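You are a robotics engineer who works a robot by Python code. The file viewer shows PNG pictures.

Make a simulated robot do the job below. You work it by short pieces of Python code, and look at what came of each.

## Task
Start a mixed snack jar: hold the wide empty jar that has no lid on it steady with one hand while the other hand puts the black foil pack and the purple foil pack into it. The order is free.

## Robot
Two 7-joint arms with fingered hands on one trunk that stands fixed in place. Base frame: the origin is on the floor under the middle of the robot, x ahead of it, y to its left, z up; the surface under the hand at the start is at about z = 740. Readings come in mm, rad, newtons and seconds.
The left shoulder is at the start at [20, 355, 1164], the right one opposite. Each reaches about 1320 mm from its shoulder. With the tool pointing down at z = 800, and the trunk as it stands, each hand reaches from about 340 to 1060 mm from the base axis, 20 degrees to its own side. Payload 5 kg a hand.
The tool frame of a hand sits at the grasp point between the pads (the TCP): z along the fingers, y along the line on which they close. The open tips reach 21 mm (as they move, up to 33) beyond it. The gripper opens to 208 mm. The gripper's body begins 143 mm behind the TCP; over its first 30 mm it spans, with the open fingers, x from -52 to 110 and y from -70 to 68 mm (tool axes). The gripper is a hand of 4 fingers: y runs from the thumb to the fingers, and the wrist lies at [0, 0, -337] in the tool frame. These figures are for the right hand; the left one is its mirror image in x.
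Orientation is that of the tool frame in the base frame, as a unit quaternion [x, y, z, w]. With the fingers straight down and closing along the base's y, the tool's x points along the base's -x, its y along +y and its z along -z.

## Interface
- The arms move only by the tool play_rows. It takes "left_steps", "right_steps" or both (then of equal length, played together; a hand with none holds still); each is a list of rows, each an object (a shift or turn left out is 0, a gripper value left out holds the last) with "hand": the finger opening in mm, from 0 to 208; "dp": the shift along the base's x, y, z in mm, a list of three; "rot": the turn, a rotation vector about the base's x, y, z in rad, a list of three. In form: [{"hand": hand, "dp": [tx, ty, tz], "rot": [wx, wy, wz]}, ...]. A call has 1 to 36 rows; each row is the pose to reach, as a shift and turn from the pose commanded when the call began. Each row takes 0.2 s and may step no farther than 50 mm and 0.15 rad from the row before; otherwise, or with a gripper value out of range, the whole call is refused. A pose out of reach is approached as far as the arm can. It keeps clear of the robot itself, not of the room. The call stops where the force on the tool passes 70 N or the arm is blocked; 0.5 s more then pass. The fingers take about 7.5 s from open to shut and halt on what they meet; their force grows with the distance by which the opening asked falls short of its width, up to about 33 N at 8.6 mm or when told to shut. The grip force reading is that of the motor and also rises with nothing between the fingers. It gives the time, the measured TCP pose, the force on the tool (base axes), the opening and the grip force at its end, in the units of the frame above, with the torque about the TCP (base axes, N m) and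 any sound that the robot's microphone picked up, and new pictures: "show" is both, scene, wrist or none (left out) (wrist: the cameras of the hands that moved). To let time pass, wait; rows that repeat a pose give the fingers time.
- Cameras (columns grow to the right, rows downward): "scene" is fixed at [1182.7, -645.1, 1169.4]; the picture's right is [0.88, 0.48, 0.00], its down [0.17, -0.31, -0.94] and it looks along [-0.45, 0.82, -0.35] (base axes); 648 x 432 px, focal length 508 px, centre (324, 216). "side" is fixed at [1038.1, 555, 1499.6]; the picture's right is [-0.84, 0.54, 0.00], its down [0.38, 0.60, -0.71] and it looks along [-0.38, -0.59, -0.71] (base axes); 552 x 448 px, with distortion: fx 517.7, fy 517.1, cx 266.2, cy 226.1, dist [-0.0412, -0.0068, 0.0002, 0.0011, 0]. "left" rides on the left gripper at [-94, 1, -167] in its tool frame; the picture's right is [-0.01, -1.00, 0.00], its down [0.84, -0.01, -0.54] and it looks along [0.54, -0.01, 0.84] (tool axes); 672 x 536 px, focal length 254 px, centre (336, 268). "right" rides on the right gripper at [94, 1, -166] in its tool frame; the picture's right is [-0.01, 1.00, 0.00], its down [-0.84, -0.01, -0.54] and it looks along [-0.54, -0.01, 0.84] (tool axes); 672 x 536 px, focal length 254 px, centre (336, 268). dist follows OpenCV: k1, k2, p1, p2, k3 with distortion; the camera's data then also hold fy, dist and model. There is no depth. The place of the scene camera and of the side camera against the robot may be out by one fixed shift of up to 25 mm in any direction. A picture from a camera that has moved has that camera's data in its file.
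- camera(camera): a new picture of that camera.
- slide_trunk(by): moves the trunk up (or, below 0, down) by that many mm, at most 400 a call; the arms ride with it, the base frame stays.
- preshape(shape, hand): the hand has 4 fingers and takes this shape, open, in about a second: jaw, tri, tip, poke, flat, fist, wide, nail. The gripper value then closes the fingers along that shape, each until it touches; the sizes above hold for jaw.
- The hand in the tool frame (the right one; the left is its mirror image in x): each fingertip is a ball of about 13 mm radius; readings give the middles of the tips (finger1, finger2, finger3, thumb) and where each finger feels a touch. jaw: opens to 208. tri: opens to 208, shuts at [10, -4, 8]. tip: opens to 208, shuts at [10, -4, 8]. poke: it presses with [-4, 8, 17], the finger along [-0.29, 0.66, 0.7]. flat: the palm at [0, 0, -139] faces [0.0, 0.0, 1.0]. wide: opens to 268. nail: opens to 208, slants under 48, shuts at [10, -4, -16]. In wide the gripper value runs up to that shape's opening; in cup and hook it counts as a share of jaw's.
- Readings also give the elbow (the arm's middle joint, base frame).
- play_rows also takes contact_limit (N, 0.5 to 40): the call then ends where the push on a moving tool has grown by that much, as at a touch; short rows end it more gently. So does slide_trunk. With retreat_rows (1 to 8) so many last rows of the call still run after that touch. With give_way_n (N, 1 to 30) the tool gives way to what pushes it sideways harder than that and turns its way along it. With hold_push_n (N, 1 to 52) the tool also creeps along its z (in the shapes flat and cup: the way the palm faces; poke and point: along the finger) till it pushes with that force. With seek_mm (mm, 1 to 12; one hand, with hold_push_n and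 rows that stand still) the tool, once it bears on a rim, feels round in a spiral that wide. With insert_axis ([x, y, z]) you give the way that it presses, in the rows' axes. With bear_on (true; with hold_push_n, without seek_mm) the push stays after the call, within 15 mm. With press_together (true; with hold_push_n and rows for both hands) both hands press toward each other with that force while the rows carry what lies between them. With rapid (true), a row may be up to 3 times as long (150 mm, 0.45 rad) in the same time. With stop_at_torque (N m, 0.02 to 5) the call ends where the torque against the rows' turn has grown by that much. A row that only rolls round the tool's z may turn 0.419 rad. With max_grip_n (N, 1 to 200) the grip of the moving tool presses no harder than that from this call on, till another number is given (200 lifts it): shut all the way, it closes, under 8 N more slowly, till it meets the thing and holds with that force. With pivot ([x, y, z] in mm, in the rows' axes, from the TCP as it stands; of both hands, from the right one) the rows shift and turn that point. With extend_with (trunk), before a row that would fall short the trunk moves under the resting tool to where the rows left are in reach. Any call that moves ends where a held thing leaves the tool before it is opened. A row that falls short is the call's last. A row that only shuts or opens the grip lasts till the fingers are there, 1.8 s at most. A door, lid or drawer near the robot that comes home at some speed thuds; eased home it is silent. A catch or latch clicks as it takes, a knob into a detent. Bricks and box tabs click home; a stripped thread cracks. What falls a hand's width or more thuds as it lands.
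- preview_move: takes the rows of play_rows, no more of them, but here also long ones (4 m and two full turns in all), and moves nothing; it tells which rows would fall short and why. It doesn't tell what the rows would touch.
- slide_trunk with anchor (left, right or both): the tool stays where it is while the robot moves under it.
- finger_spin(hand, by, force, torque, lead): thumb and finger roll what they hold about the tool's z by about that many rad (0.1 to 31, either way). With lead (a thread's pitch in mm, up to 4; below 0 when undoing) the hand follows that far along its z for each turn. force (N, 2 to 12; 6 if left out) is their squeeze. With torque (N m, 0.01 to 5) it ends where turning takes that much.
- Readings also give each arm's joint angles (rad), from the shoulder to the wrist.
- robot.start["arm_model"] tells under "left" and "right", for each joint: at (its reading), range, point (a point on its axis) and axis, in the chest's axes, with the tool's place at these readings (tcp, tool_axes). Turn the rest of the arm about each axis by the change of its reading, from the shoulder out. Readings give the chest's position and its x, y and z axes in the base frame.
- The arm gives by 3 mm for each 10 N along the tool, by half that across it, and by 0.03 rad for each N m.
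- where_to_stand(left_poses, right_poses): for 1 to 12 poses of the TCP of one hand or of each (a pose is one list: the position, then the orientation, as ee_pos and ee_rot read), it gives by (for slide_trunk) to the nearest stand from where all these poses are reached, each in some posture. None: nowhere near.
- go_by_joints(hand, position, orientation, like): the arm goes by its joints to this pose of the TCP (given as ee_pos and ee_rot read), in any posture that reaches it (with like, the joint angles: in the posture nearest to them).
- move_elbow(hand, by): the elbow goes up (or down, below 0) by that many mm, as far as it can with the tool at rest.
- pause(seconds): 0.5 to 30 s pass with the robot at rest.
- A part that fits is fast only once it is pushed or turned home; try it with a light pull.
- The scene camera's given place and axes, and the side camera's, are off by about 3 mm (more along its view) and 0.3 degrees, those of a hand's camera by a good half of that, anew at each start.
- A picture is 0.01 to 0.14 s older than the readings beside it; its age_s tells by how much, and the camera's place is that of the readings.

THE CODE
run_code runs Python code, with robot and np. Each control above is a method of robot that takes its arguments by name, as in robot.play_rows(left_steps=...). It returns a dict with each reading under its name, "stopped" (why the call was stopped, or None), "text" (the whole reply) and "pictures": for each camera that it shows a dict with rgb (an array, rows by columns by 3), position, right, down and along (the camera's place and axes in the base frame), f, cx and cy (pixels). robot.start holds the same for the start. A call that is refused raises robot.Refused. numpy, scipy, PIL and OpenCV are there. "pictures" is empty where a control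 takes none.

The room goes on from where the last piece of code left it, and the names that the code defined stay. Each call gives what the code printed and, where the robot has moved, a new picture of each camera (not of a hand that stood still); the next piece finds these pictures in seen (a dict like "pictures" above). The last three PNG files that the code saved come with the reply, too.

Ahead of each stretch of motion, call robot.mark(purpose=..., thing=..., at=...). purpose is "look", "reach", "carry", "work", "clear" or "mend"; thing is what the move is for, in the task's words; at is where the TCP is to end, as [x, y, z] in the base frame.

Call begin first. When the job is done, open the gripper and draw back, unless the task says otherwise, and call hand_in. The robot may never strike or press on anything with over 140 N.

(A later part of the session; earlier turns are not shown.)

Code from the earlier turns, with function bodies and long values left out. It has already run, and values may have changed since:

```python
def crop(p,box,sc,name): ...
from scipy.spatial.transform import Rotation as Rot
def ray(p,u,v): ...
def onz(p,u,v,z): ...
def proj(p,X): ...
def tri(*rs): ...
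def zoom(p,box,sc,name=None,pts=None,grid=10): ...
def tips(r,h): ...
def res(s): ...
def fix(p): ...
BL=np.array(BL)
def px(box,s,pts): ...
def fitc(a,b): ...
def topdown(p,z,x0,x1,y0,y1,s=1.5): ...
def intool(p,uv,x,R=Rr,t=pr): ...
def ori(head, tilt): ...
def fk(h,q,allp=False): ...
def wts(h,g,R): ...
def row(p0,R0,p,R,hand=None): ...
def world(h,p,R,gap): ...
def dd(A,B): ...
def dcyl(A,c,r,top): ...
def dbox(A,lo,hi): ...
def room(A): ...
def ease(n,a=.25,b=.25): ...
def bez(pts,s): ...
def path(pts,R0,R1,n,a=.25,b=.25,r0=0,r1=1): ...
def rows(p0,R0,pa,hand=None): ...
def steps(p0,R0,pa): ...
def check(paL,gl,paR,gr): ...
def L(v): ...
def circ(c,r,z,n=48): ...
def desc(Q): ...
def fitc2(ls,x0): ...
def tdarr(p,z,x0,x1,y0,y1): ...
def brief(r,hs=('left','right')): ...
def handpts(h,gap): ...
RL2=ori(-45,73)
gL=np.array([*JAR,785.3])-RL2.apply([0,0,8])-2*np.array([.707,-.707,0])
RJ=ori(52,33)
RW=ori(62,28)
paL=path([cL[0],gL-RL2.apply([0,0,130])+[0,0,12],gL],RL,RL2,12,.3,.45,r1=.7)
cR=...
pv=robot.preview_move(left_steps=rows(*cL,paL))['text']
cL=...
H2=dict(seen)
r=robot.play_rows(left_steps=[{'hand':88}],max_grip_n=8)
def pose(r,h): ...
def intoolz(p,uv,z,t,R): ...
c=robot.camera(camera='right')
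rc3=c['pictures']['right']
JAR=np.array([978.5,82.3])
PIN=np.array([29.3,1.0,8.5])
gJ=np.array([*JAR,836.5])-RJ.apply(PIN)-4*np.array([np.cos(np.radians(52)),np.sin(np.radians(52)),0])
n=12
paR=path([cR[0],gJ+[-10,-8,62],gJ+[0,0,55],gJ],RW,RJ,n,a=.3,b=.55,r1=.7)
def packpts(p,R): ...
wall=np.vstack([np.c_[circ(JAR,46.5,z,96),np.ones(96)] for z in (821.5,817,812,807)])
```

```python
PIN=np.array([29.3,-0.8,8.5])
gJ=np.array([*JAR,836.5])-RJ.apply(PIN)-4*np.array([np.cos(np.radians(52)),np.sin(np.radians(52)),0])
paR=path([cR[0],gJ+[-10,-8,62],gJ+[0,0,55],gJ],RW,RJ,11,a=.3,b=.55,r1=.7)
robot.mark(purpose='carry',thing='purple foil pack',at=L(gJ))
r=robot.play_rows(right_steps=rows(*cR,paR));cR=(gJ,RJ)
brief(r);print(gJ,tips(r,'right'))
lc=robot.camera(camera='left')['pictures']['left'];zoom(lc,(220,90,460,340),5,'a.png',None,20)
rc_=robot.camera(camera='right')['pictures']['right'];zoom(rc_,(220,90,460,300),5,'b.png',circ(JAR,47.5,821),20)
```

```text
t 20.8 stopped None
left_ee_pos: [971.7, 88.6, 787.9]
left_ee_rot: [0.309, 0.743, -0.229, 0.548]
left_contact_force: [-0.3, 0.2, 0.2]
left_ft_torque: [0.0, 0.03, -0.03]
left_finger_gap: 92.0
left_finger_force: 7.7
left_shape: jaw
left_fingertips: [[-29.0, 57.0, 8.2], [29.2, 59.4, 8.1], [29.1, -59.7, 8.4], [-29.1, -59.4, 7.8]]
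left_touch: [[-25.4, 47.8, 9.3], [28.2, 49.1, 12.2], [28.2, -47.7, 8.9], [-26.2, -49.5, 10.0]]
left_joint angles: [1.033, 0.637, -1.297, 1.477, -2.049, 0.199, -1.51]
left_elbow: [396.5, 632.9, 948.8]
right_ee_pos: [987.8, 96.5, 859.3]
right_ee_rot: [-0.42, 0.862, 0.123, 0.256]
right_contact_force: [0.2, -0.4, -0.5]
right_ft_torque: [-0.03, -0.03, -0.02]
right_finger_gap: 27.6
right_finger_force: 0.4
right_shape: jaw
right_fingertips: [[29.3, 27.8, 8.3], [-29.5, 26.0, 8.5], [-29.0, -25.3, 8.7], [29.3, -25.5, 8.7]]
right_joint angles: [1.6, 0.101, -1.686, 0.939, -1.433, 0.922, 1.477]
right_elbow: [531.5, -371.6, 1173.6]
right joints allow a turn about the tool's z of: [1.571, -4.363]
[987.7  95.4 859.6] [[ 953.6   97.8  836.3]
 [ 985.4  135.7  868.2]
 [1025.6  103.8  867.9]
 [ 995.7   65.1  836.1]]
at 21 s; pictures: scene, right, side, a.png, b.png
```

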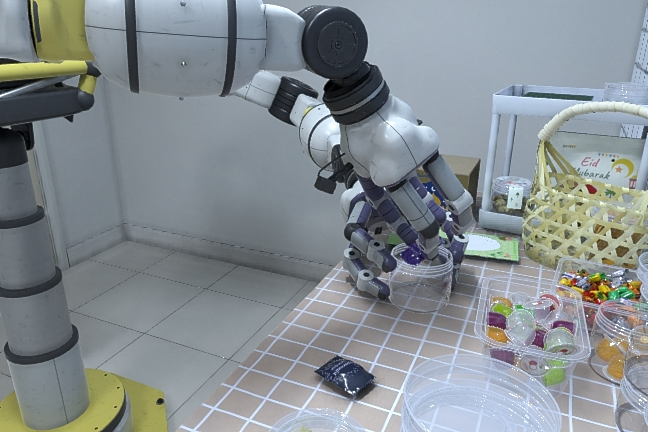

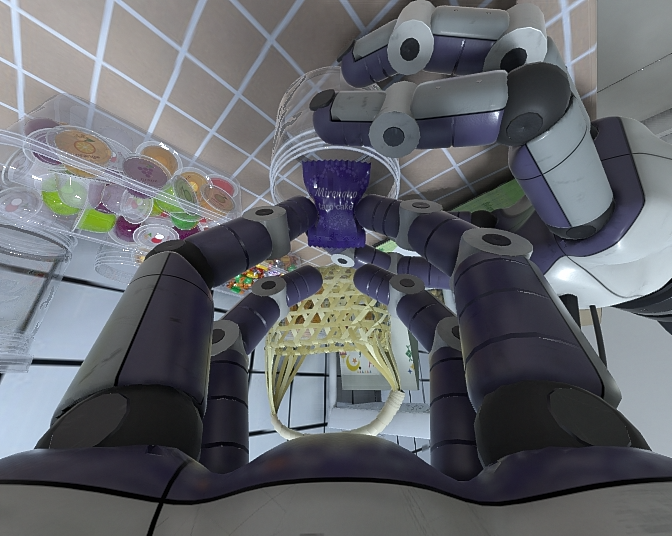

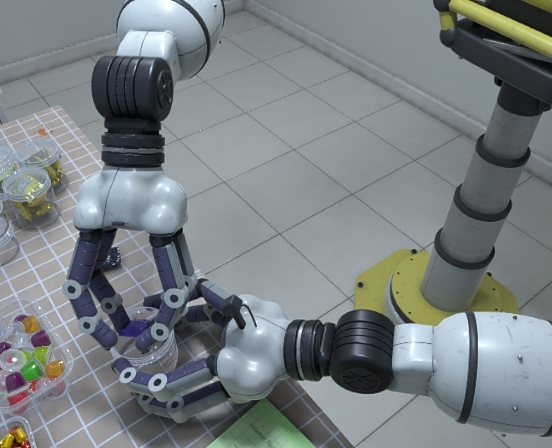

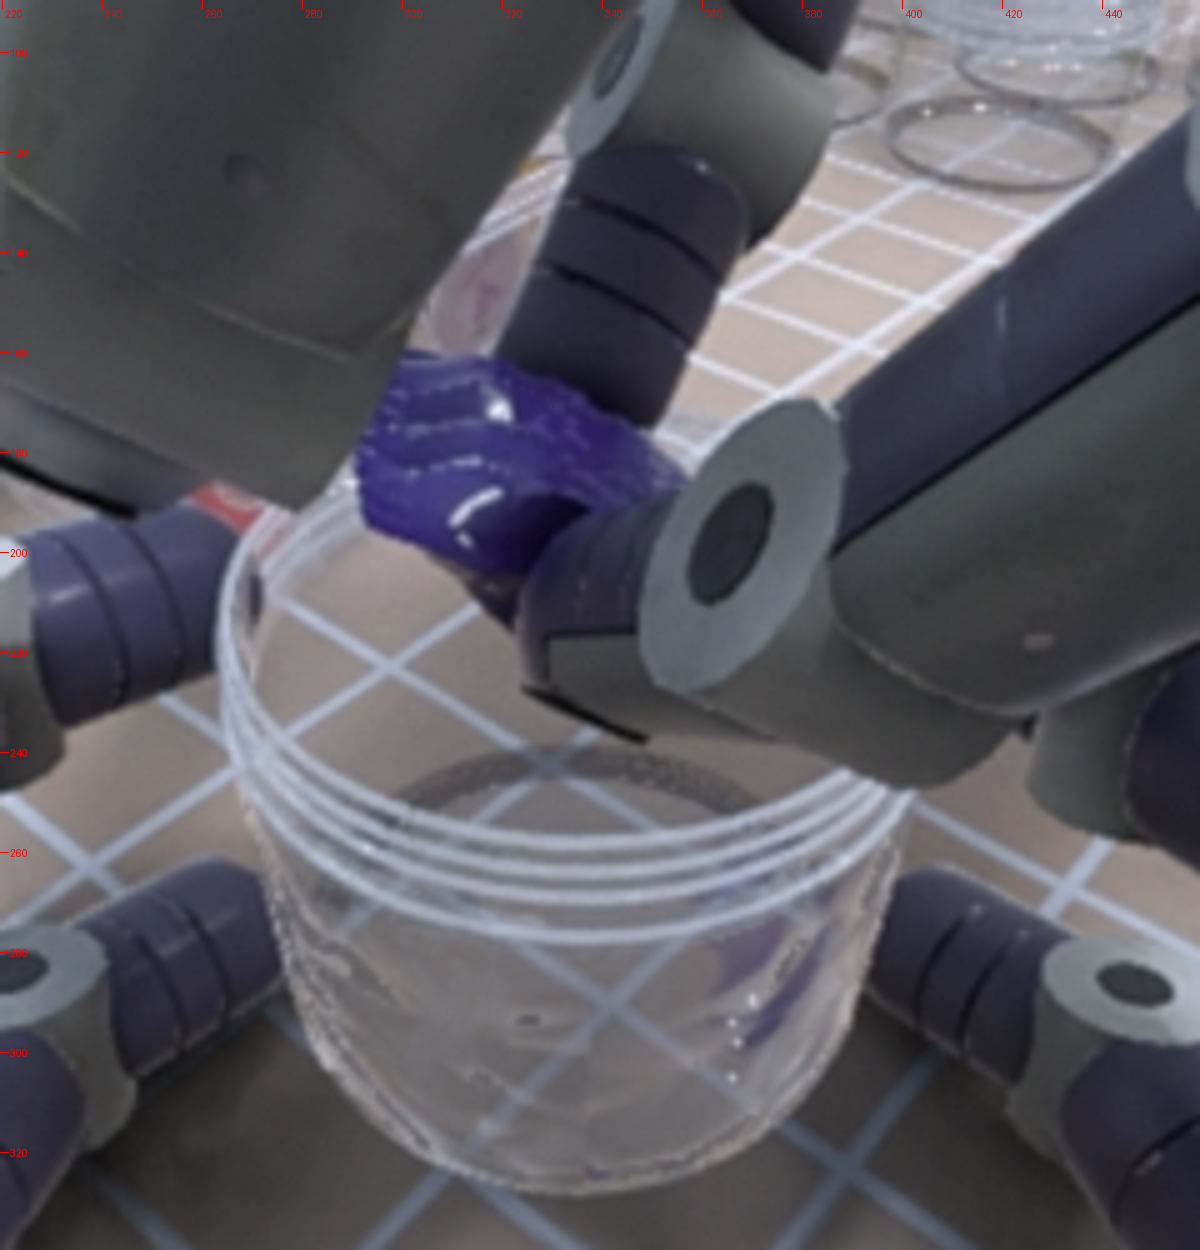

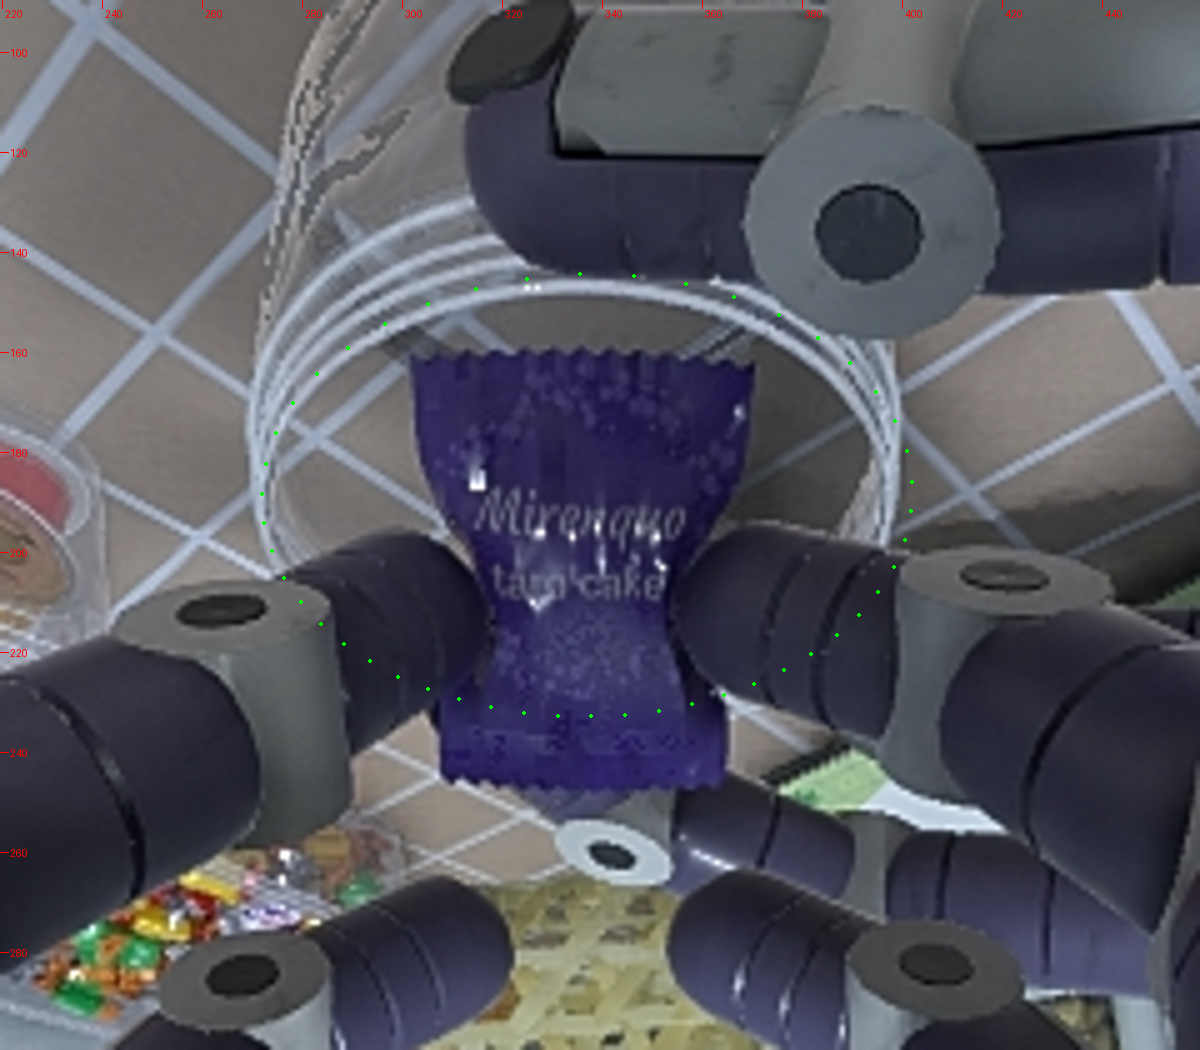

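```python
robot.mark(purpose='clear',thing='purple foil pack',at=L(gJ))
r=robot.play_rows(right_steps=[{'hand':50}])
brief(r)
lc=robot.camera(camera='left')['pictures']['left'];zoom(lc,(220,90,460,340),4,'a.png',None,20)
```

```text
t 21.7 stopped None
left_ee_pos: [971.6, 88.5, 787.9]
left_ee_rot: [0.309, 0.743, -0.229, 0.548]
left_contact_force: [0.6, -0.1, -1.0]
left_mean force: [-0.02, -0.15, 0.23]
left_ft_torque: [0.01, 0.01, 0.02]
left_finger_gap: 92.0
left_finger_force: 8.0
left_shape: jaw
left_fingertips: [[-29.0, 57.0, 8.2], [29.2, 59.4, 8.1], [29.1, -59.7, 8.4], [-29.1, -59.4, 7.8]]
left_touch: [[-25.0, 48.4, 9.1], [27.9, 49.2, 11.6], [29.0, -48.3, 9.0], [-25.8, -49.2, 9.6]]
left_joint angles: [1.033, 0.637, -1.297, 1.477, -2.049, 0.199, -1.51]
left_elbow: [393.1, 628.1, 949.2]
right_ee_pos: [987.9, 96.4, 859.7]
right_ee_rot: [-0.421, 0.861, 0.124, 0.256]
right_contact_force: [-0.1, -0.9, -0.2]
right_mean force: [-0.37, -0.18, -0.11]
right_ft_torque: [-0.02, 0.0, 0.0]
right_finger_gap: 50.0
right_finger_force: 0.0
right_shape: jaw
right_fingertips: [[28.6, 37.7, 8.6], [-29.7, 35.9, 8.2], [-29.3, -36.9, 8.7], [28.8, -38.4, 7.7]]
right_joint angles: [1.602, 0.101, -1.688, 0.939, -1.433, 0.922, 1.477]
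right_elbow: [531.5, -371.6, 1173.6]
right joints allow a turn about the tool's z of: [1.571, -4.363]
at 22 s; pictures: scene, right, side, a.png
```

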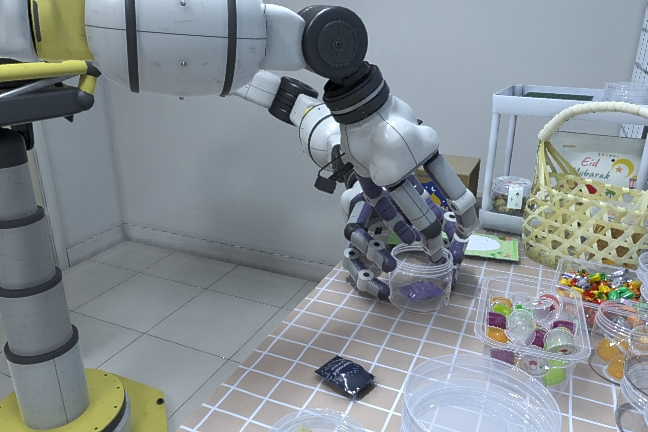

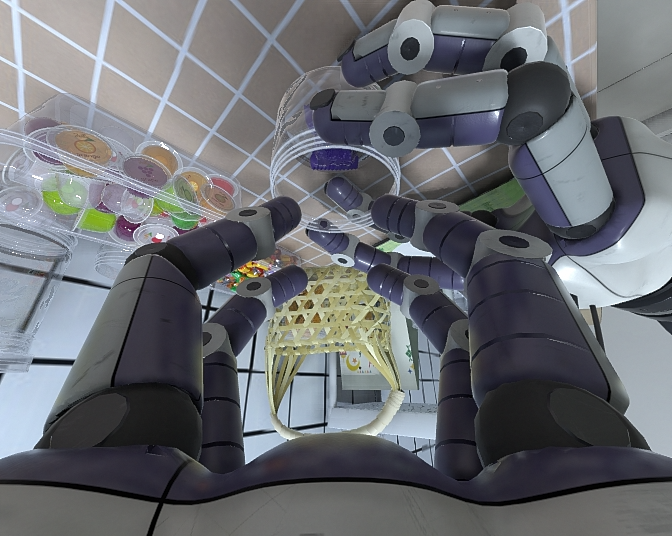

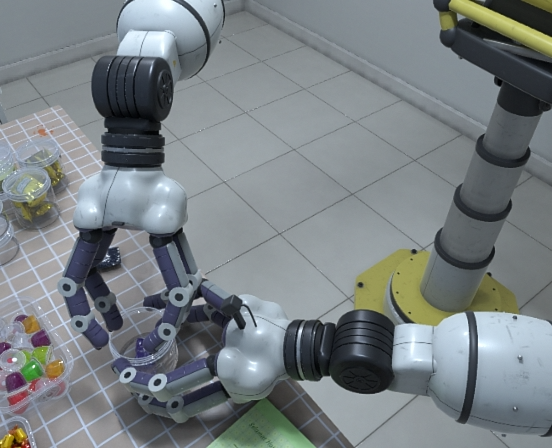

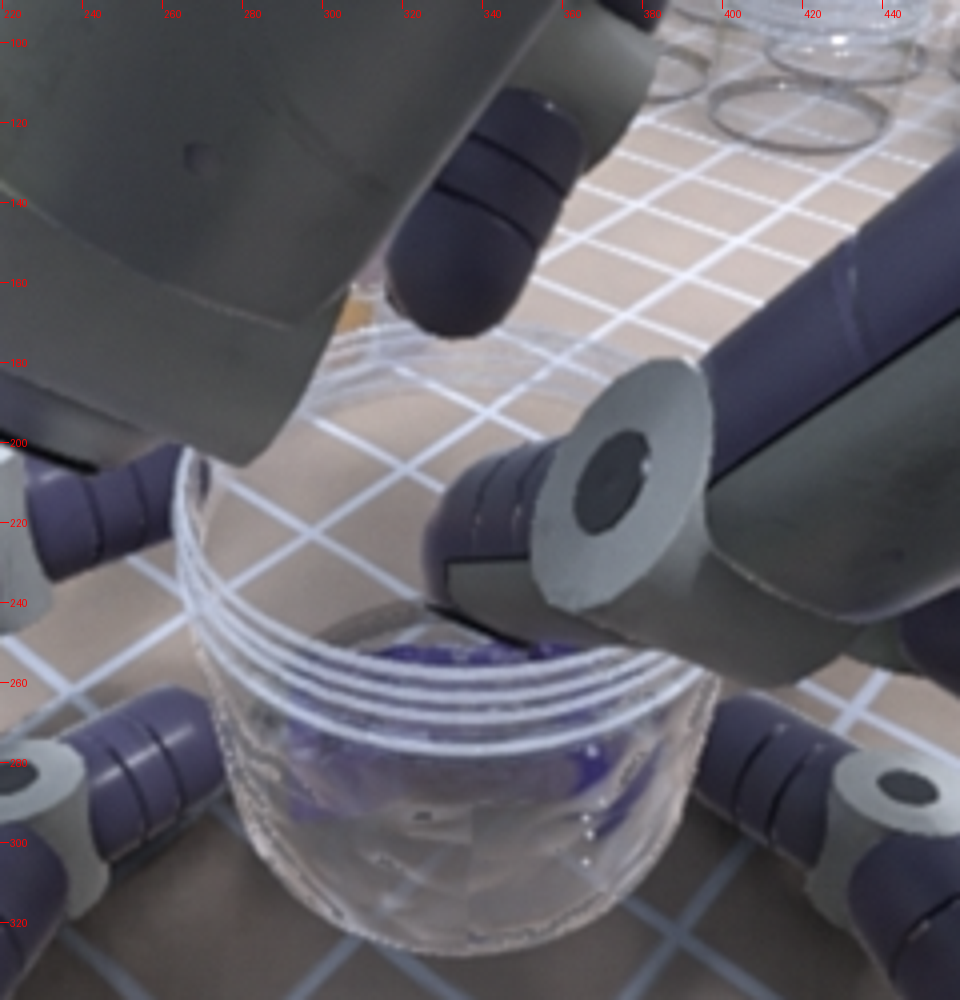

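```python
RB=ori(-13.6,12);PIN0=np.array([29,-0.5,8.2])
gB=np.array([966.4,-161.2,756.0])-RB.apply(PIN0)
hovB=gB+[0,0,45]
n=17
paR=path([cR[0],cR[0]+[-5,-15,95],hovB+[-15,15,150],hovB],RJ,RB,n,a=.3,b=.3,r0=.06,r1=.9)
gr=[50,50,50]+[60]*(n-3)
print(np.linalg.norm(gB+RB.apply([0,0,-337])-[20,-355,1164]),steps(*cR,paR),check([cL]*n,92,paR,gr),check([cL],92,[(gB,RB)],60))
ck=check([cL]*n,92,paR,gr)
pv=robot.preview_move(right_steps=rows(*cR,paR,gr))['text'];print(pv)
if pv.startswith('every') and ck['hands'][0]>12 and ck['Rjar'][0]>2 and ck.get('Rjelly',(99,))[0]>30:
    robot.mark(purpose='reach',thing='black foil pack',at=L(gB))
    r=robot.play_rows(right_steps=rows(*cR,paR,gr),show='wrist');cR=(hovB,RB)
    brief(r);print(hovB)
    rc4=r['pictures']['right'];zoom(rc4,(285,135,390,240),9,'a.png',BL)
```

```text
929.3899657607365 (np.float64(26.5), 0.107) {'hands': (20.5, 0), 'Ltable': (3.6, 16), 'Ljar': (-5.9, 0), 'Lbox': (68.5, 0), 'Lcard': (25.5, 0), 'Rtable': (47.2, 16), 'Rjar': (7.1, 0), 'Rjelly': (58.7, 16), 'Rjar2': (57.9, 16)} {'Ltable': (3.6, 0), 'Ljar': (-5.9, 0), 'Lbox': (68.5, 0), 'Lcard': (25.5, 0), 'Rtable': (2.2, 0), 'Rjelly': (56.0, 0), 'Rjar2': (50.2, 0)}
every row is in reach
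right fingertips at the last pose, as now bent (base frame): [[976.0, -124.0, 801.0], [1031.0, -138.0, 814.0], [1013.0, -211.0, 813.0], [958.0, -197.0, 802.0]]
t 25.9 stopped None
left_ee_pos: [972.0, 89.3, 787.7]
left_ee_rot: [0.309, 0.743, -0.229, 0.548]
left_contact_force: [0.5, 0.0, -0.2]
left_ft_torque: [-0.03, -0.01, 0.0]
left_finger_gap: 92.0
left_finger_force: 7.6
left_shape: jaw
left_fingertips: [[-29.0, 57.0, 8.2], [29.2, 59.4, 8.1], [29.1, -59.7, 8.4], [-29.1, -59.4, 7.8]]
left_touch: [[-25.2, 48.0, 9.7], [27.5, 49.1, 11.7], [29.7, -47.8, 8.8], [-25.3, -49.5, 10.1]]
left_joint angles: [1.035, 0.635, -1.3, 1.475, -2.044, 0.197, -1.511]
left_elbow: [396.5, 629.9, 951.4]
right_ee_pos: [992.6, -166.7, 816.1]
right_ee_rot: [0.116, 0.988, -0.012, 0.102]
right_contact_force: [0.4, -0.4, -0.9]
right_ft_torque: [-0.02, 0.0, -0.05]
right_finger_gap: 59.2
right_finger_force: 0.1
right_shape: jaw
right_fingertips: [[29.0, 43.4, 9.3], [-29.5, 41.6, 9.4], [-28.3, -42.1, 9.1], [29.1, -43.0, 8.0]]
right_joint angles: [1.681, 0.152, -1.904, 0.826, -1.44, 1.285, 2.473]
right_elbow: [529.7, -398.8, 1207.0]
right joints allow a turn about the tool's z of: [0.524, -5.411]
[ 992.4 -167.   815.1]
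at 26 s; pictures: scene, right, side, a.png
```

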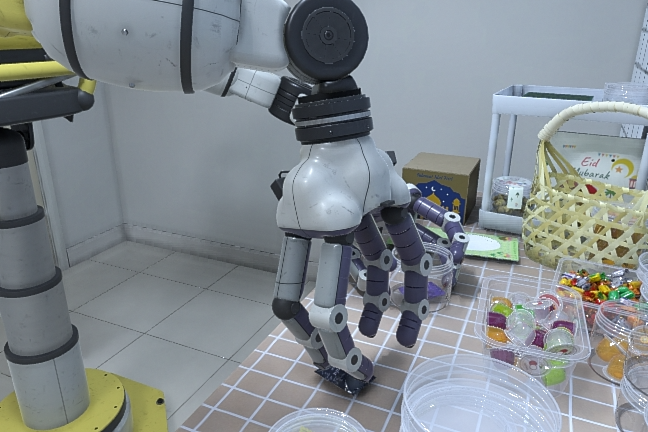

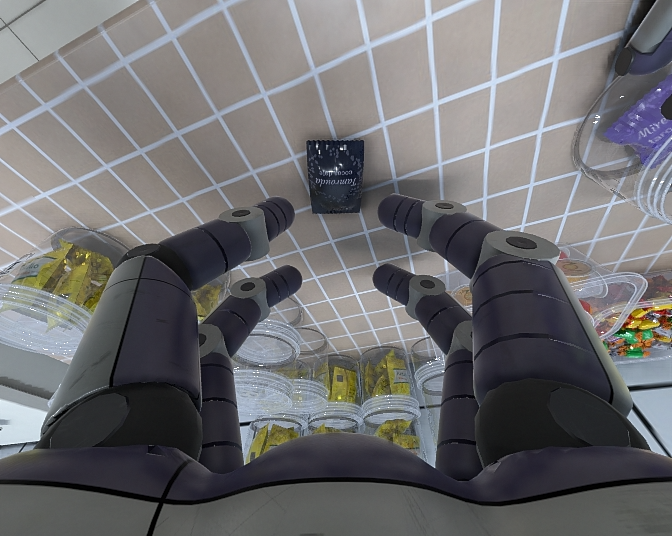

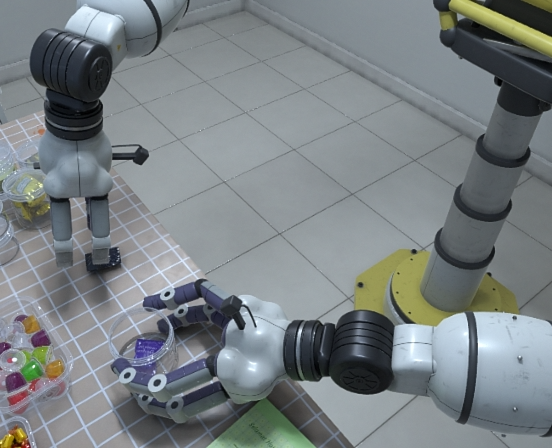

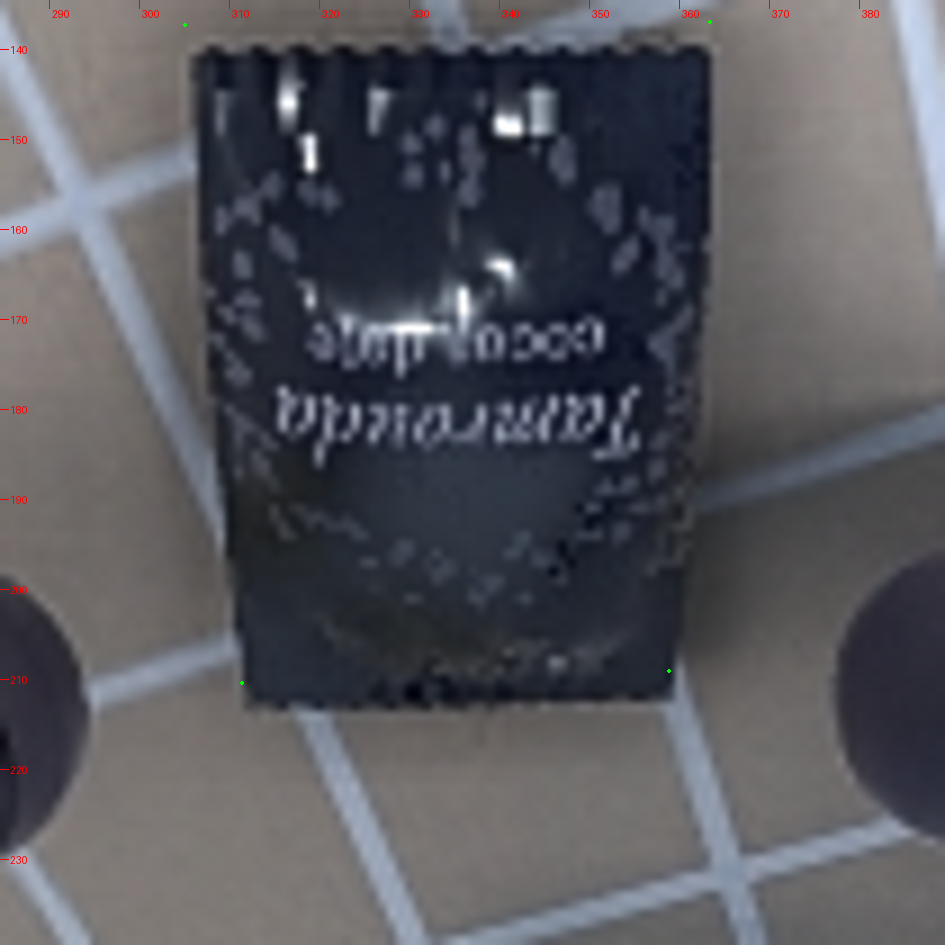

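```python
gB=np.array([967.3,-161.6,755.8])-RB.apply(PIN0)
robot.mark(purpose='reach',thing='black foil pack',at=L(gB))
a=gB+[0,0,5]
pa=path([cR[0],a],RB,RB,4,.4,.5)
r=robot.play_rows(right_steps=rows(*cR,pa));cR=(a,RB)
print(r['stopped'],r['right_ee_pos'],r['right_contact_force'])
if r['stopped'] is None:
    r=robot.play_rows(right_steps=rows(*cR,[(gB,RB)]),contact_limit=4);cR=(gB,RB)
    brief(r,('right',));print(tips(r,'right'),gB)
    if r['stopped'] is not None: cR=pose(r,'right')
    if np.linalg.norm(r['right_contact_force'])<7 and abs(r['right_ee_pos'][2]-gB[2])<3:
        r=robot.play_rows(right_steps=[{'hand':36}],max_grip_n=7);brief(r)
```

```text
None [994.5, -167.2, 775.9] [0.6, -0.4, -1.5]
t 27.7 stopped None
right_ee_pos: [993.4, -166.6, 770.4]
right_ee_rot: [0.116, 0.988, -0.012, 0.102]
right_contact_force: [-0.1, -0.4, 0.0]
right_ft_torque: [0.0, 0.01, 0.0]
right_finger_gap: 59.2
right_finger_force: 0.2
right_shape: jaw
right_fingertips: [[28.6, 42.9, 9.2], [-29.5, 41.6, 9.4], [-28.3, -42.1, 9.1], [29.1, -43.0, 8.0]]
right_joint angles: [1.634, 0.143, -1.913, 0.805, -1.457, 1.243, 2.471]
right_elbow: [530.8, -393.7, 1181.8]
right joints allow a turn about the tool's z of: [0.524, -5.411]
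[[ 977.9 -118.8  755.5]
 [1033.  -133.3  767.2]
 [1012.4 -214.4  767.3]
 [ 957.3 -202.2  756.6]] [ 993.3 -167.4  769.9]
t 28.6 stopped None
left_ee_pos: [971.9, 89.3, 787.8]
left_ee_rot: [0.309, 0.743, -0.229, 0.548]
left_contact_force: [0.6, -0.3, -0.2]
left_mean force: [0.07, 0.23, -0.07]
left_ft_torque: [0.04, 0.02, 0.0]
left_finger_gap: 92.0
left_finger_force: 7.9
left_shape: jaw
left_fingertips: [[-29.0, 57.0, 8.2], [29.2, 59.4, 8.1], [29.1, -59.7, 8.4], [-29.1, -59.4, 7.8]]
left_touch: [[-25.4, 48.0, 8.6], [27.6, 49.6, 12.3], [29.0, -47.5, 8.9], [-26.2, -48.6, 10.1]]
left_joint angles: [1.035, 0.637, -1.3, 1.475, -2.044, 0.197, -1.511]
left_elbow: [396.5, 629.9, 951.4]
right_ee_pos: [992.8, -166.6, 771.5]
right_ee_rot: [0.116, 0.988, -0.012, 0.102]
right_contact_force: [0.4, 0.2, 0.2]
right_mean force: [0.07, 0.01, 0.12]
right_ft_torque: [-0.01, 0.0, 0.05]
right_finger_gap: 37.0
right_finger_force: 6.6
right_shape: jaw
right_fingertips: [[29.2, 30.9, 8.1], [-29.0, 29.0, 8.9], [-28.8, -30.4, 8.1], [29.2, -31.9, 8.6]]
right_joint angles: [1.634, 0.143, -1.913, 0.806, -1.457, 1.243, 2.473]
right_elbow: [530.8, -393.7, 1181.8]
right joints allow a turn about the tool's z of: [0.524, -5.411]
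at 29 s; pictures: scene, right, side
```

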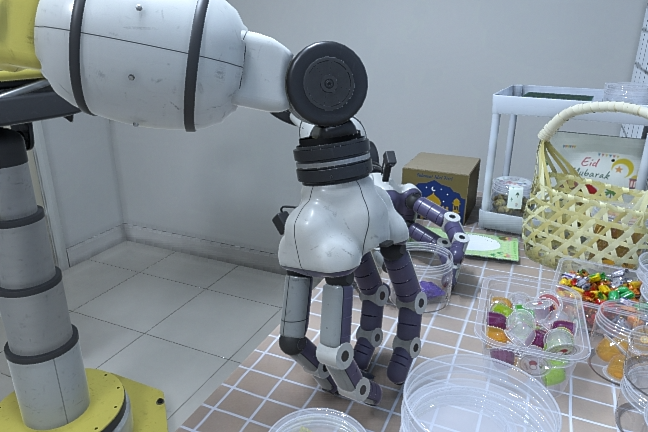

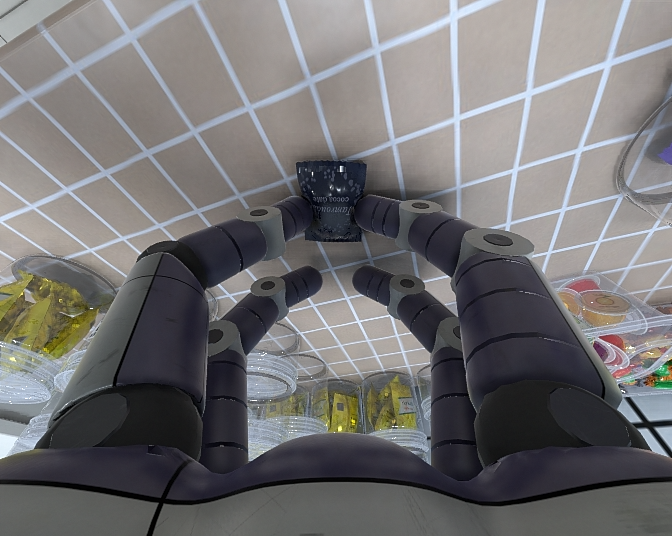

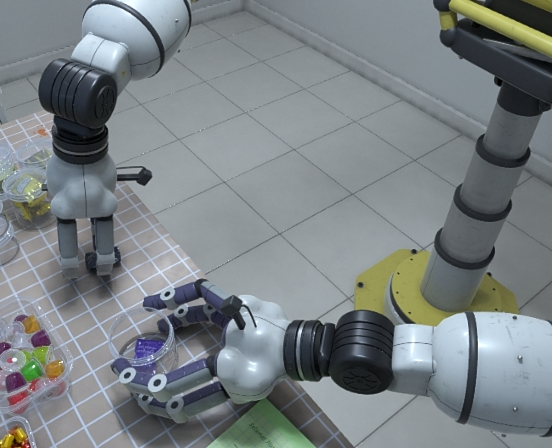

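```python
PK=np.array([[x,y,0,2+7*(1-(x/33)**2)*(1-(y/23)**2)] for x in np.linspace(-33,33,9) for y in np.linspace(-23,23,5)])
PKw=Rot.from_euler('z',-13.6,degrees=True).apply(PK[:,:3])+[967.5,-162,748.7]
pB,RBm=pose(r,'right');PKt=RBm.inv().apply(PKw-pB)
def packpts(p,R): return np.c_[p+R.apply(PKt),PK[:,3]]
gJ2=gJ+[0.8,-0.2,0]
n=23
paR=path([cR[0],cR[0]+[0,0,110],cR[0]+[-25,40,190],gJ2+[-5,-15,95],gJ2+[0,0,75],gJ2],RB,RJ,n,a=.35,b=.42,r0=.1,r1=.85)
ck=check([cL]*n,92,paR,33);print(steps(*cR,paR),ck)
AL=world('left',*cL,92)
cw=[round(float(min(dd(packpts(p,R),wall),dd(packpts(p,R),AL))),1) for p,R in paR];print(cw,packpts(gJ2,RJ).mean(0))
print(np.array([p for p,R in paR]))
pv=robot.preview_move(right_steps=rows(*cR,paR))['text'];print(pv)
if pv.startswith('every') and ck['hands'][0]>12 and min(cw)>3:
    robot.mark(purpose='carry',thing='black foil pack',at=L(gJ2))
    r=robot.play_rows(right_steps=rows(*cR,paR),show='wrist');cR=(gJ2,RJ)
    brief(r);print(gJ2)
    zoom(r['pictures']['right'],(220,90,460,300),4,'b.png',circ(JAR,47.5,821),20)
    lc=robot.camera(camera='left')['pictures']['left'];zoom(lc,(220,90,460,340),4,'a.png',None,20)
```

```text
(np.float64(24.7), 0.096) {'hands': (22.3, 22), 'Ltable': (3.6, 22), 'Ljar': (-5.9, 0), 'Lbox': (68.5, 0), 'Lcard': (25.5, 0), 'Rtable': (4.4, 0), 'Rjar': (3.1, 22), 'Rjelly': (59.1, 0), 'Rjar2': (54.6, 0)}
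[164.8, 162.3, 158.4, 153.5, 150.4, 147.6, 143.4, 136.3, 127.0, 116.5, 106.1, 95.6, 84.3, 72.8, 62.1, 52.6, 43.9, 35.3, 23.9, 12.1, 5.5, 5.0, 4.8] [979.9  81.9 829.    4. ]
[[ 993.3 -167.4  772.3]
 [ 993.3 -167.3  779.4]
 [ 993.  -166.7  790.9]
 [ 992.3 -165.1  806.4]
 [ 991.2 -161.5  825. ]
 [ 989.5 -154.6  845.5]
 [ 987.5 -143.5  866.2]
 [ 985.5 -128.1  885.2]
 [ 983.8 -109.3  901.1]
 [ 982.5  -88.1  913.7]
 [ 981.8  -65.3  923.3]
 [ 981.5  -41.6  930.1]
 [ 981.7  -17.2  934.3]
 [ 982.2    7.4  935.8]
 [ 983.2   31.6  934.2]
 [ 984.5   54.2  929.2]
 [ 986.    73.3  919.6]
 [ 987.2   86.4  905.7]
 [ 988.    92.5  890.5]
 [ 988.4   94.5  877.3]
 [ 988.5   95.1  867.6]
 [ 988.5   95.2  861.6]
 [ 988.5   95.2  859.6]]
every row is in reach
right fingertips at the last pose, as now bent (base frame): [[958.0, 93.0, 838.0], [989.0, 131.0, 871.0], [1023.0, 104.0, 871.0], [998.0, 63.0, 838.0]]
t 30.4 stopped stopped in row 4 (right hand): the held thing left the tool; the commanded pose is now the measured one
left_ee_pos: [972.1, 89.4, 787.7]
left_ee_rot: [0.309, 0.743, -0.229, 0.548]
left_contact_force: [0.1, -0.4, -0.6]
left_ft_torque: [0.04, 0.03, -0.01]
left_finger_gap: 92.0
left_finger_force: 7.9
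left_shape: jaw
left_fingertips: [[-29.0, 57.0, 8.2], [29.2, 59.4, 8.1], [29.1, -59.7, 8.4], [-29.1, -59.4, 7.8]]
left_touch: [[-25.3, 48.4, 9.0], [28.0, 48.6, 12.2], [29.4, -49.1, 9.7], [-25.5, -49.9, 10.4]]
left_joint angles: [1.033, 0.635, -1.297, 1.475, -2.042, 0.199, -1.517]
left_elbow: [396.9, 626.5, 949.5]
right_ee_pos: [993.0, -166.2, 803.2]
right_ee_rot: [0.116, 0.988, -0.012, 0.102]
right_contact_force: [0.8, -0.2, -0.8]
right_ft_torque: [0.03, 0.01, -0.01]
right_finger_gap: 36.2
right_finger_force: 0.1
right_shape: jaw
right_fingertips: [[28.5, 30.8, 7.5], [-28.1, 29.3, 8.9], [-29.4, -30.7, 8.6], [28.7, -30.9, 8.1]]
right_joint angles: [1.679, 0.145, -1.936, 0.82, -1.417, 1.26, 2.473]
right_elbow: [527.5, -392.0, 1204.2]
right joints allow a turn about the tool's z of: [0.524, -5.411]
stopped in row 4 (right hand): the held thing left the tool; the commanded pose is now the measured one
[988.5  95.2 859.6]
at 30 s; pictures: scene, right, side, b.png, a.png
```

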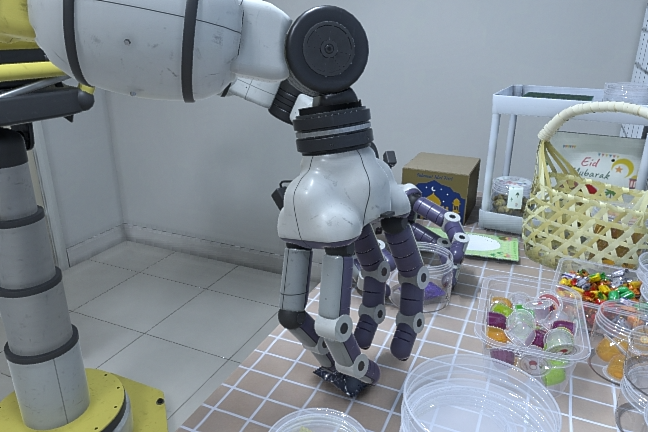

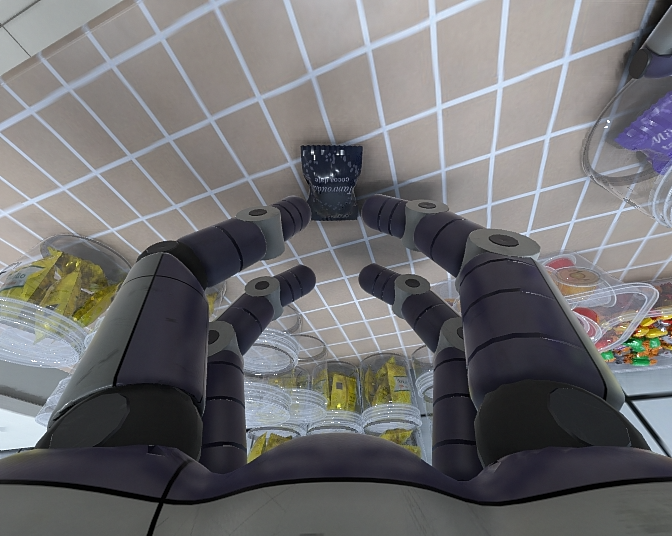

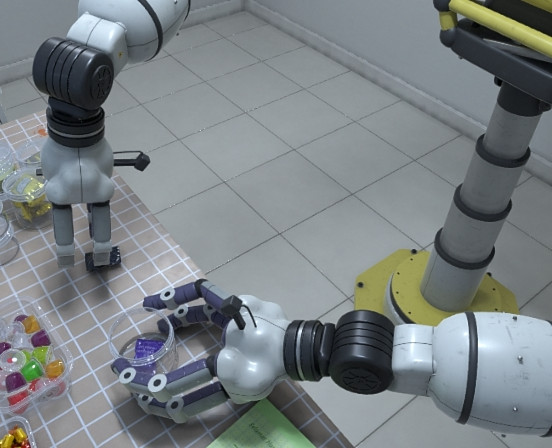

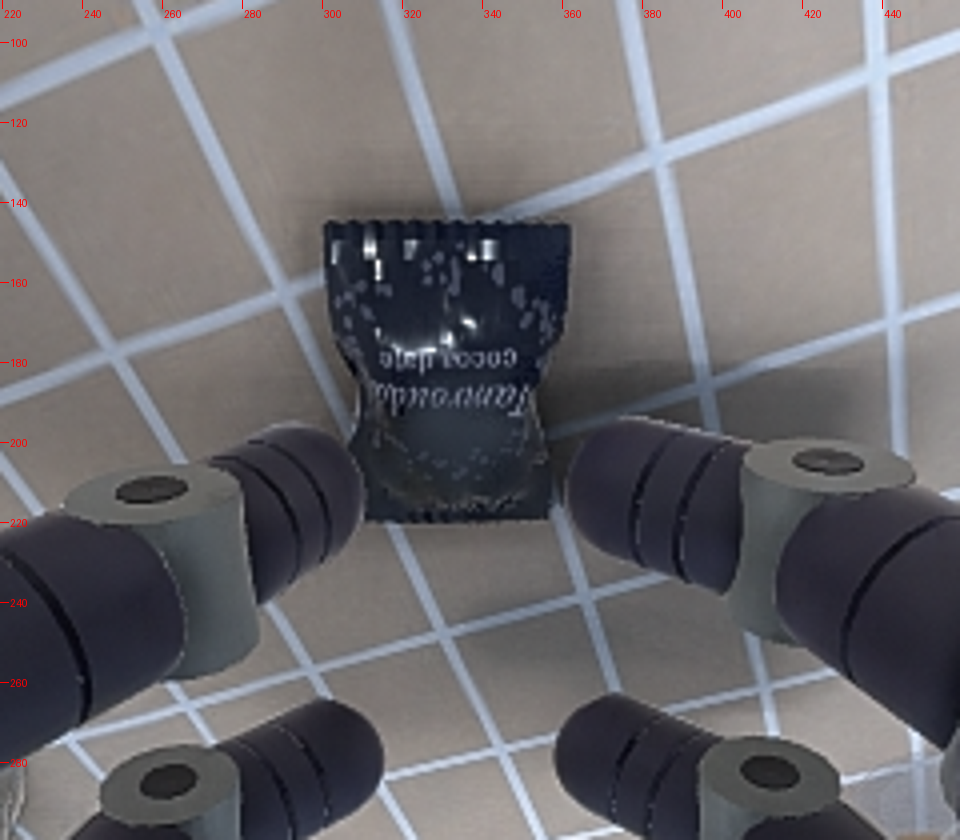

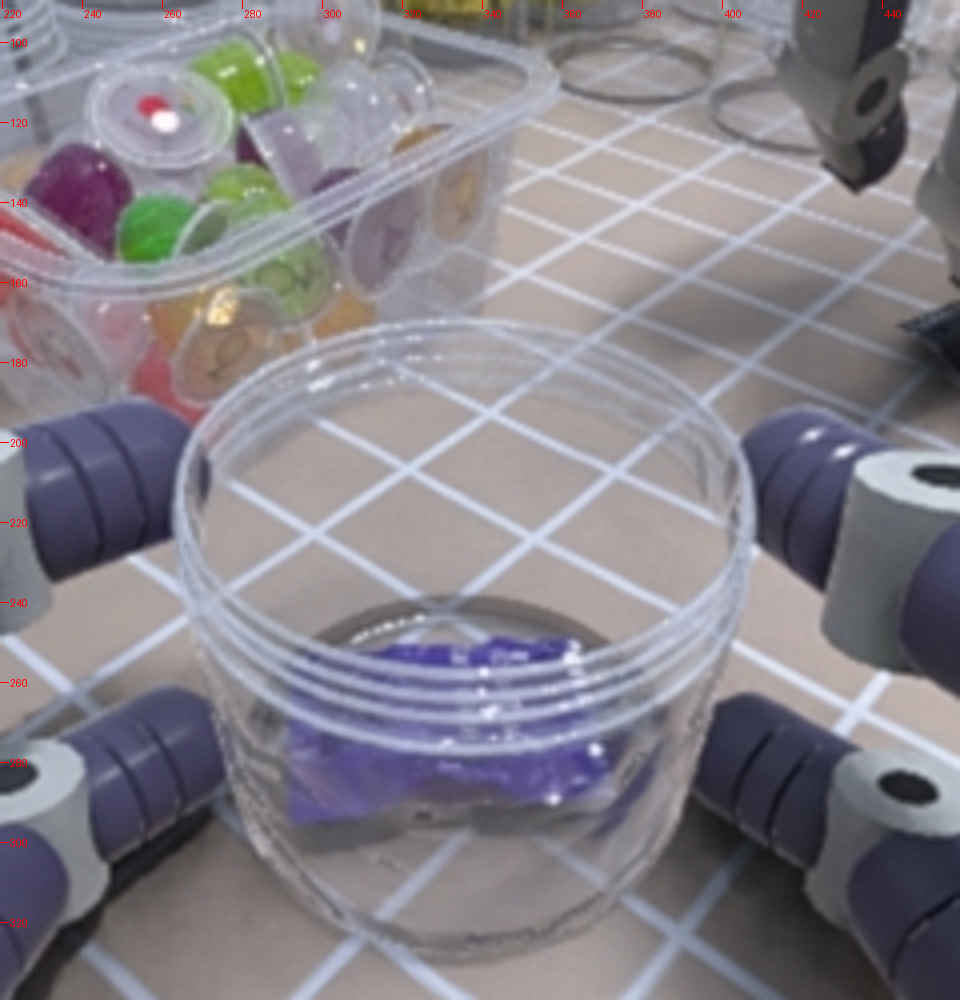

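```python
r5=r;cR=pose(r,'right')
c=robot.camera(camera='right');print(c['text']);rc5=c['pictures']['right']
zoom(rc5,(280,130,385,235),9,'a.png',BL)
zoom(seen['scene'],(295,330,395,410),10,'b.png')
lc=robot.camera(camera='left')['pictures']['left'];zoom(lc,(410,100,540,210),8,'c.png')
B5=np.array([onz(rc5,*uv,748.6) for uv in [(300.5,144.6),(362.3,145),(356.5,219.3),(305.5,219.5)]]);desc(B5)
```

```text
taken
[ 969.5 -163.1  748.6] 65.45949959037229 46.48148281402061 -15.321025411381418 75.5740972917394
at 30 s; pictures: a.png, b.png, c.png
```

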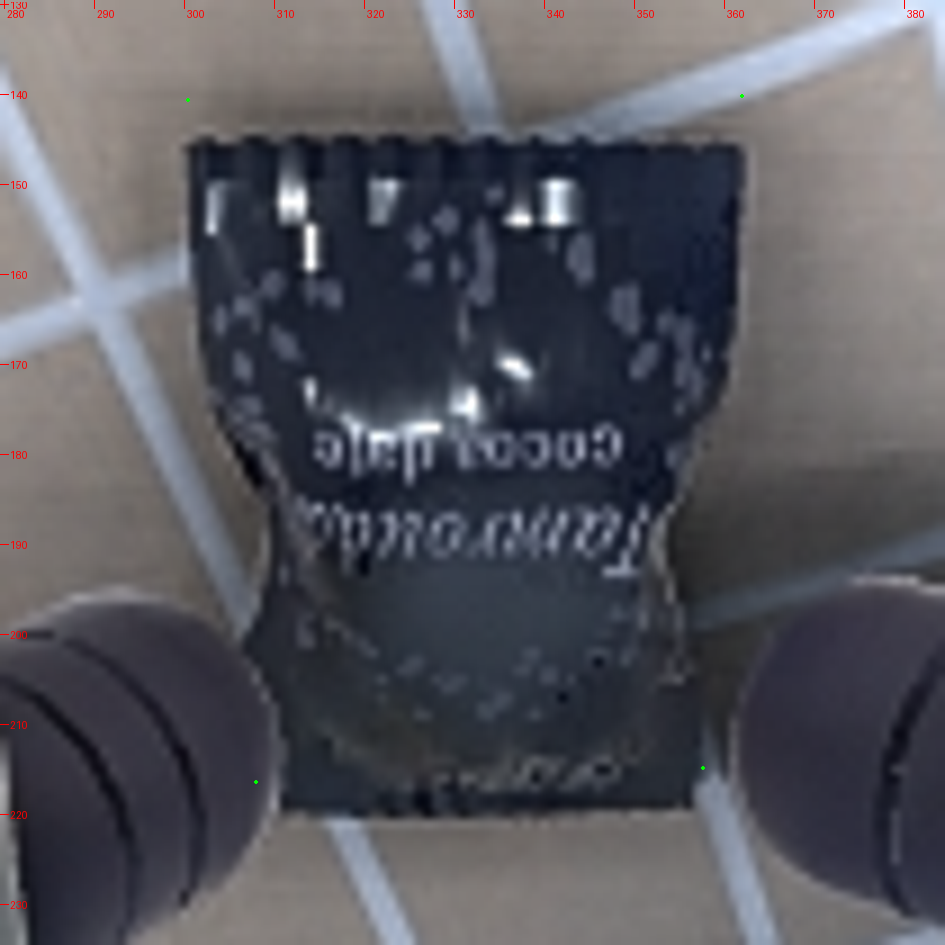

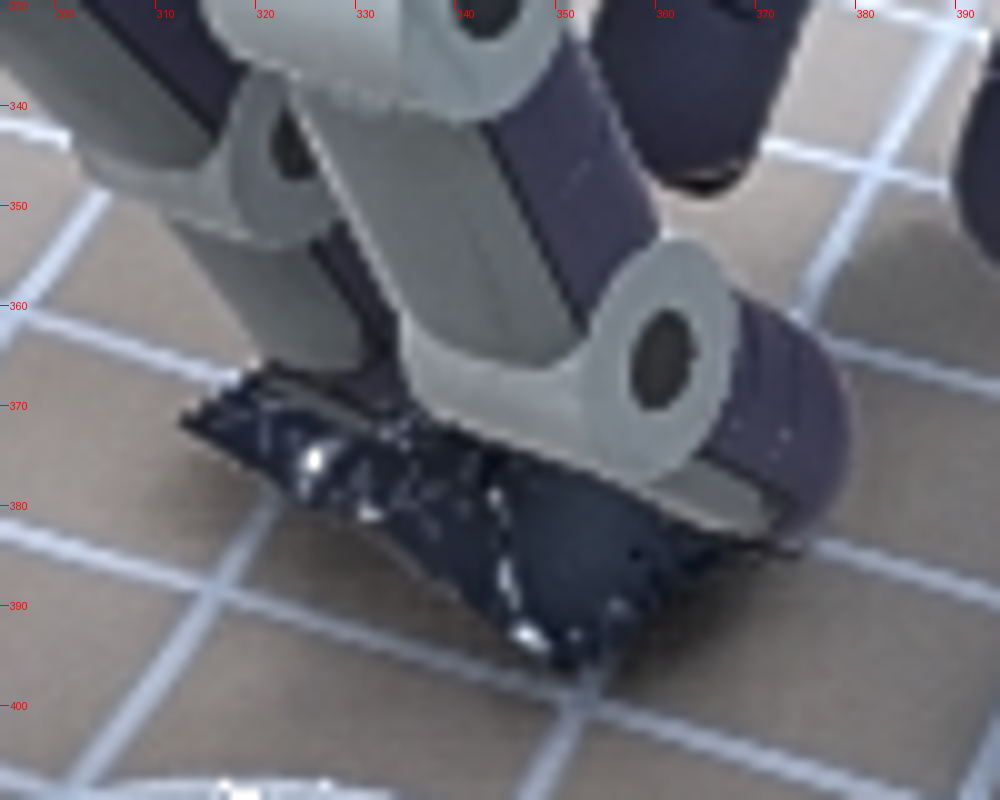

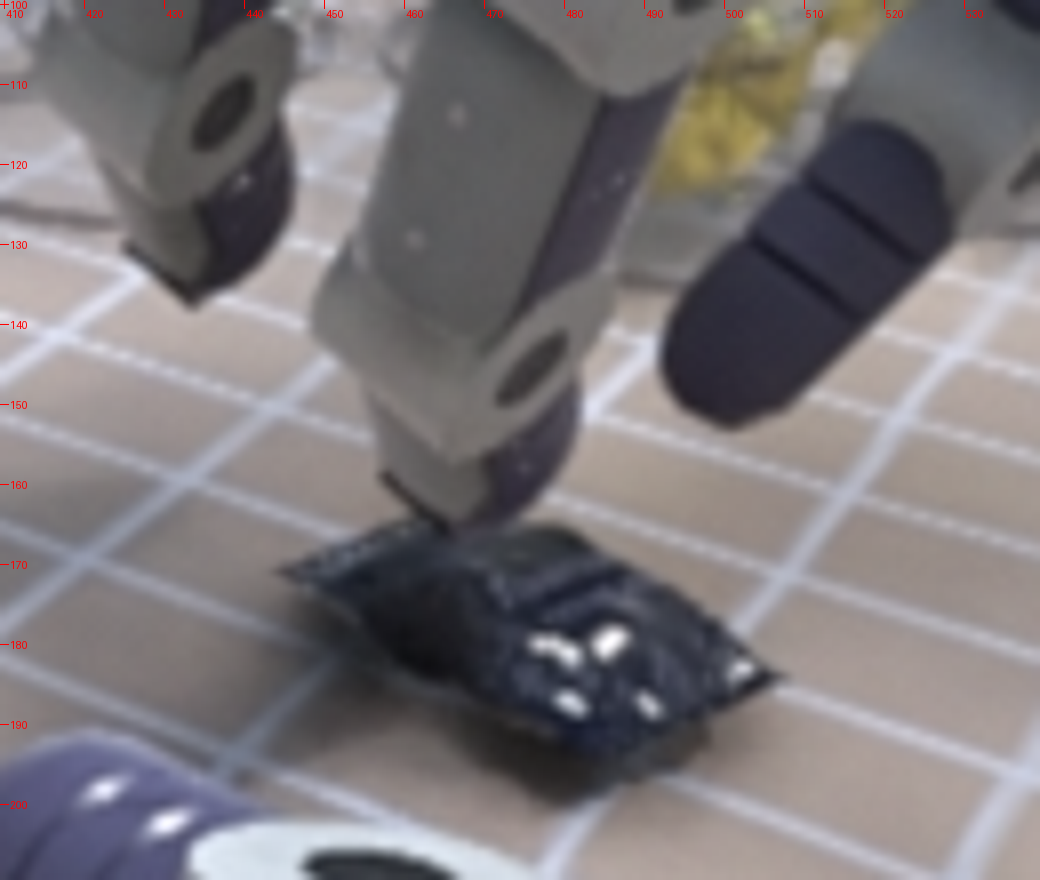

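```python
RB2=ori(-14.5,8)
gB2=np.array([968.0,-162.9,753.8])-RB2.apply(PIN0);print(gB2,np.linalg.norm(gB2+RB2.apply([0,0,-337])-[20,-355,1164]))
a=gB2+[0,0,6]
pa=path([cR[0],a],cR[1],RB2,7,.9,.25)
pv=robot.preview_move(right_steps=rows(*cR,pa+[(gB2,RB2)],54))['text'];print(pv)
if pv.startswith('every'):
    robot.mark(purpose='mend',thing='black foil pack',at=L(gB2))
    r=robot.play_rows(right_steps=rows(*cR,pa,54));cR=(a,RB2)
    print(r['stopped'],r['right_ee_pos'],r['right_contact_force'],r['right_finger_gap'])
    if r['stopped'] is None:
        r=robot.play_rows(right_steps=rows(*cR,[(gB2+[0,0,2.5],RB2),(gB2,RB2)]),contact_limit=6);cR=(gB2,RB2)
        if r['stopped'] is not None: cR=pose(r,'right')
        brief(r,('right',));print(tips(r,'right'))
```

```text
[ 994.8 -169.3  766. ] 952.3272547740696
every row is in reach
right fingertips at the last pose, as now bent (base frame): [[976.0, -132.0, 754.0], [1031.0, -147.0, 761.0], [1016.0, -206.0, 762.0], [960.0, -192.0, 754.0]]
None [994.6, -169.9, 772.8] [0.3, -1.1, 0.8] 53.9
t 33.0 stopped None
right_ee_pos: [995.9, -167.8, 767.9]
right_ee_rot: [0.126, 0.99, -0.009, 0.07]
right_contact_force: [0.4, 1.7, 3.9]
right_ft_torque: [0.2, 0.03, -0.02]
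right_finger_gap: 54.1
right_finger_force: 0.0
right_shape: jaw
right_fingertips: [[29.3, 39.2, 8.5], [-29.0, 40.6, 9.1], [-29.4, -40.4, 8.8], [28.8, -39.9, 7.9]]
right_touch: [[36.6, 38.0, 23.6], -, -, -]
right_joint angles: [1.613, 0.086, -1.915, 0.656, -1.375, 1.299, 2.384]
right_elbow: [530.4, -361.7, 1171.3]
right joints allow a turn about the tool's z of: [0.524, -5.411]
[[ 978.8 -122.9  755.4]
 [1035.1 -136.   763. ]
 [1015.2 -214.5  763.3]
 [ 959.4 -199.6  756. ]]
at 33 s; pictures: scene, right, side
```

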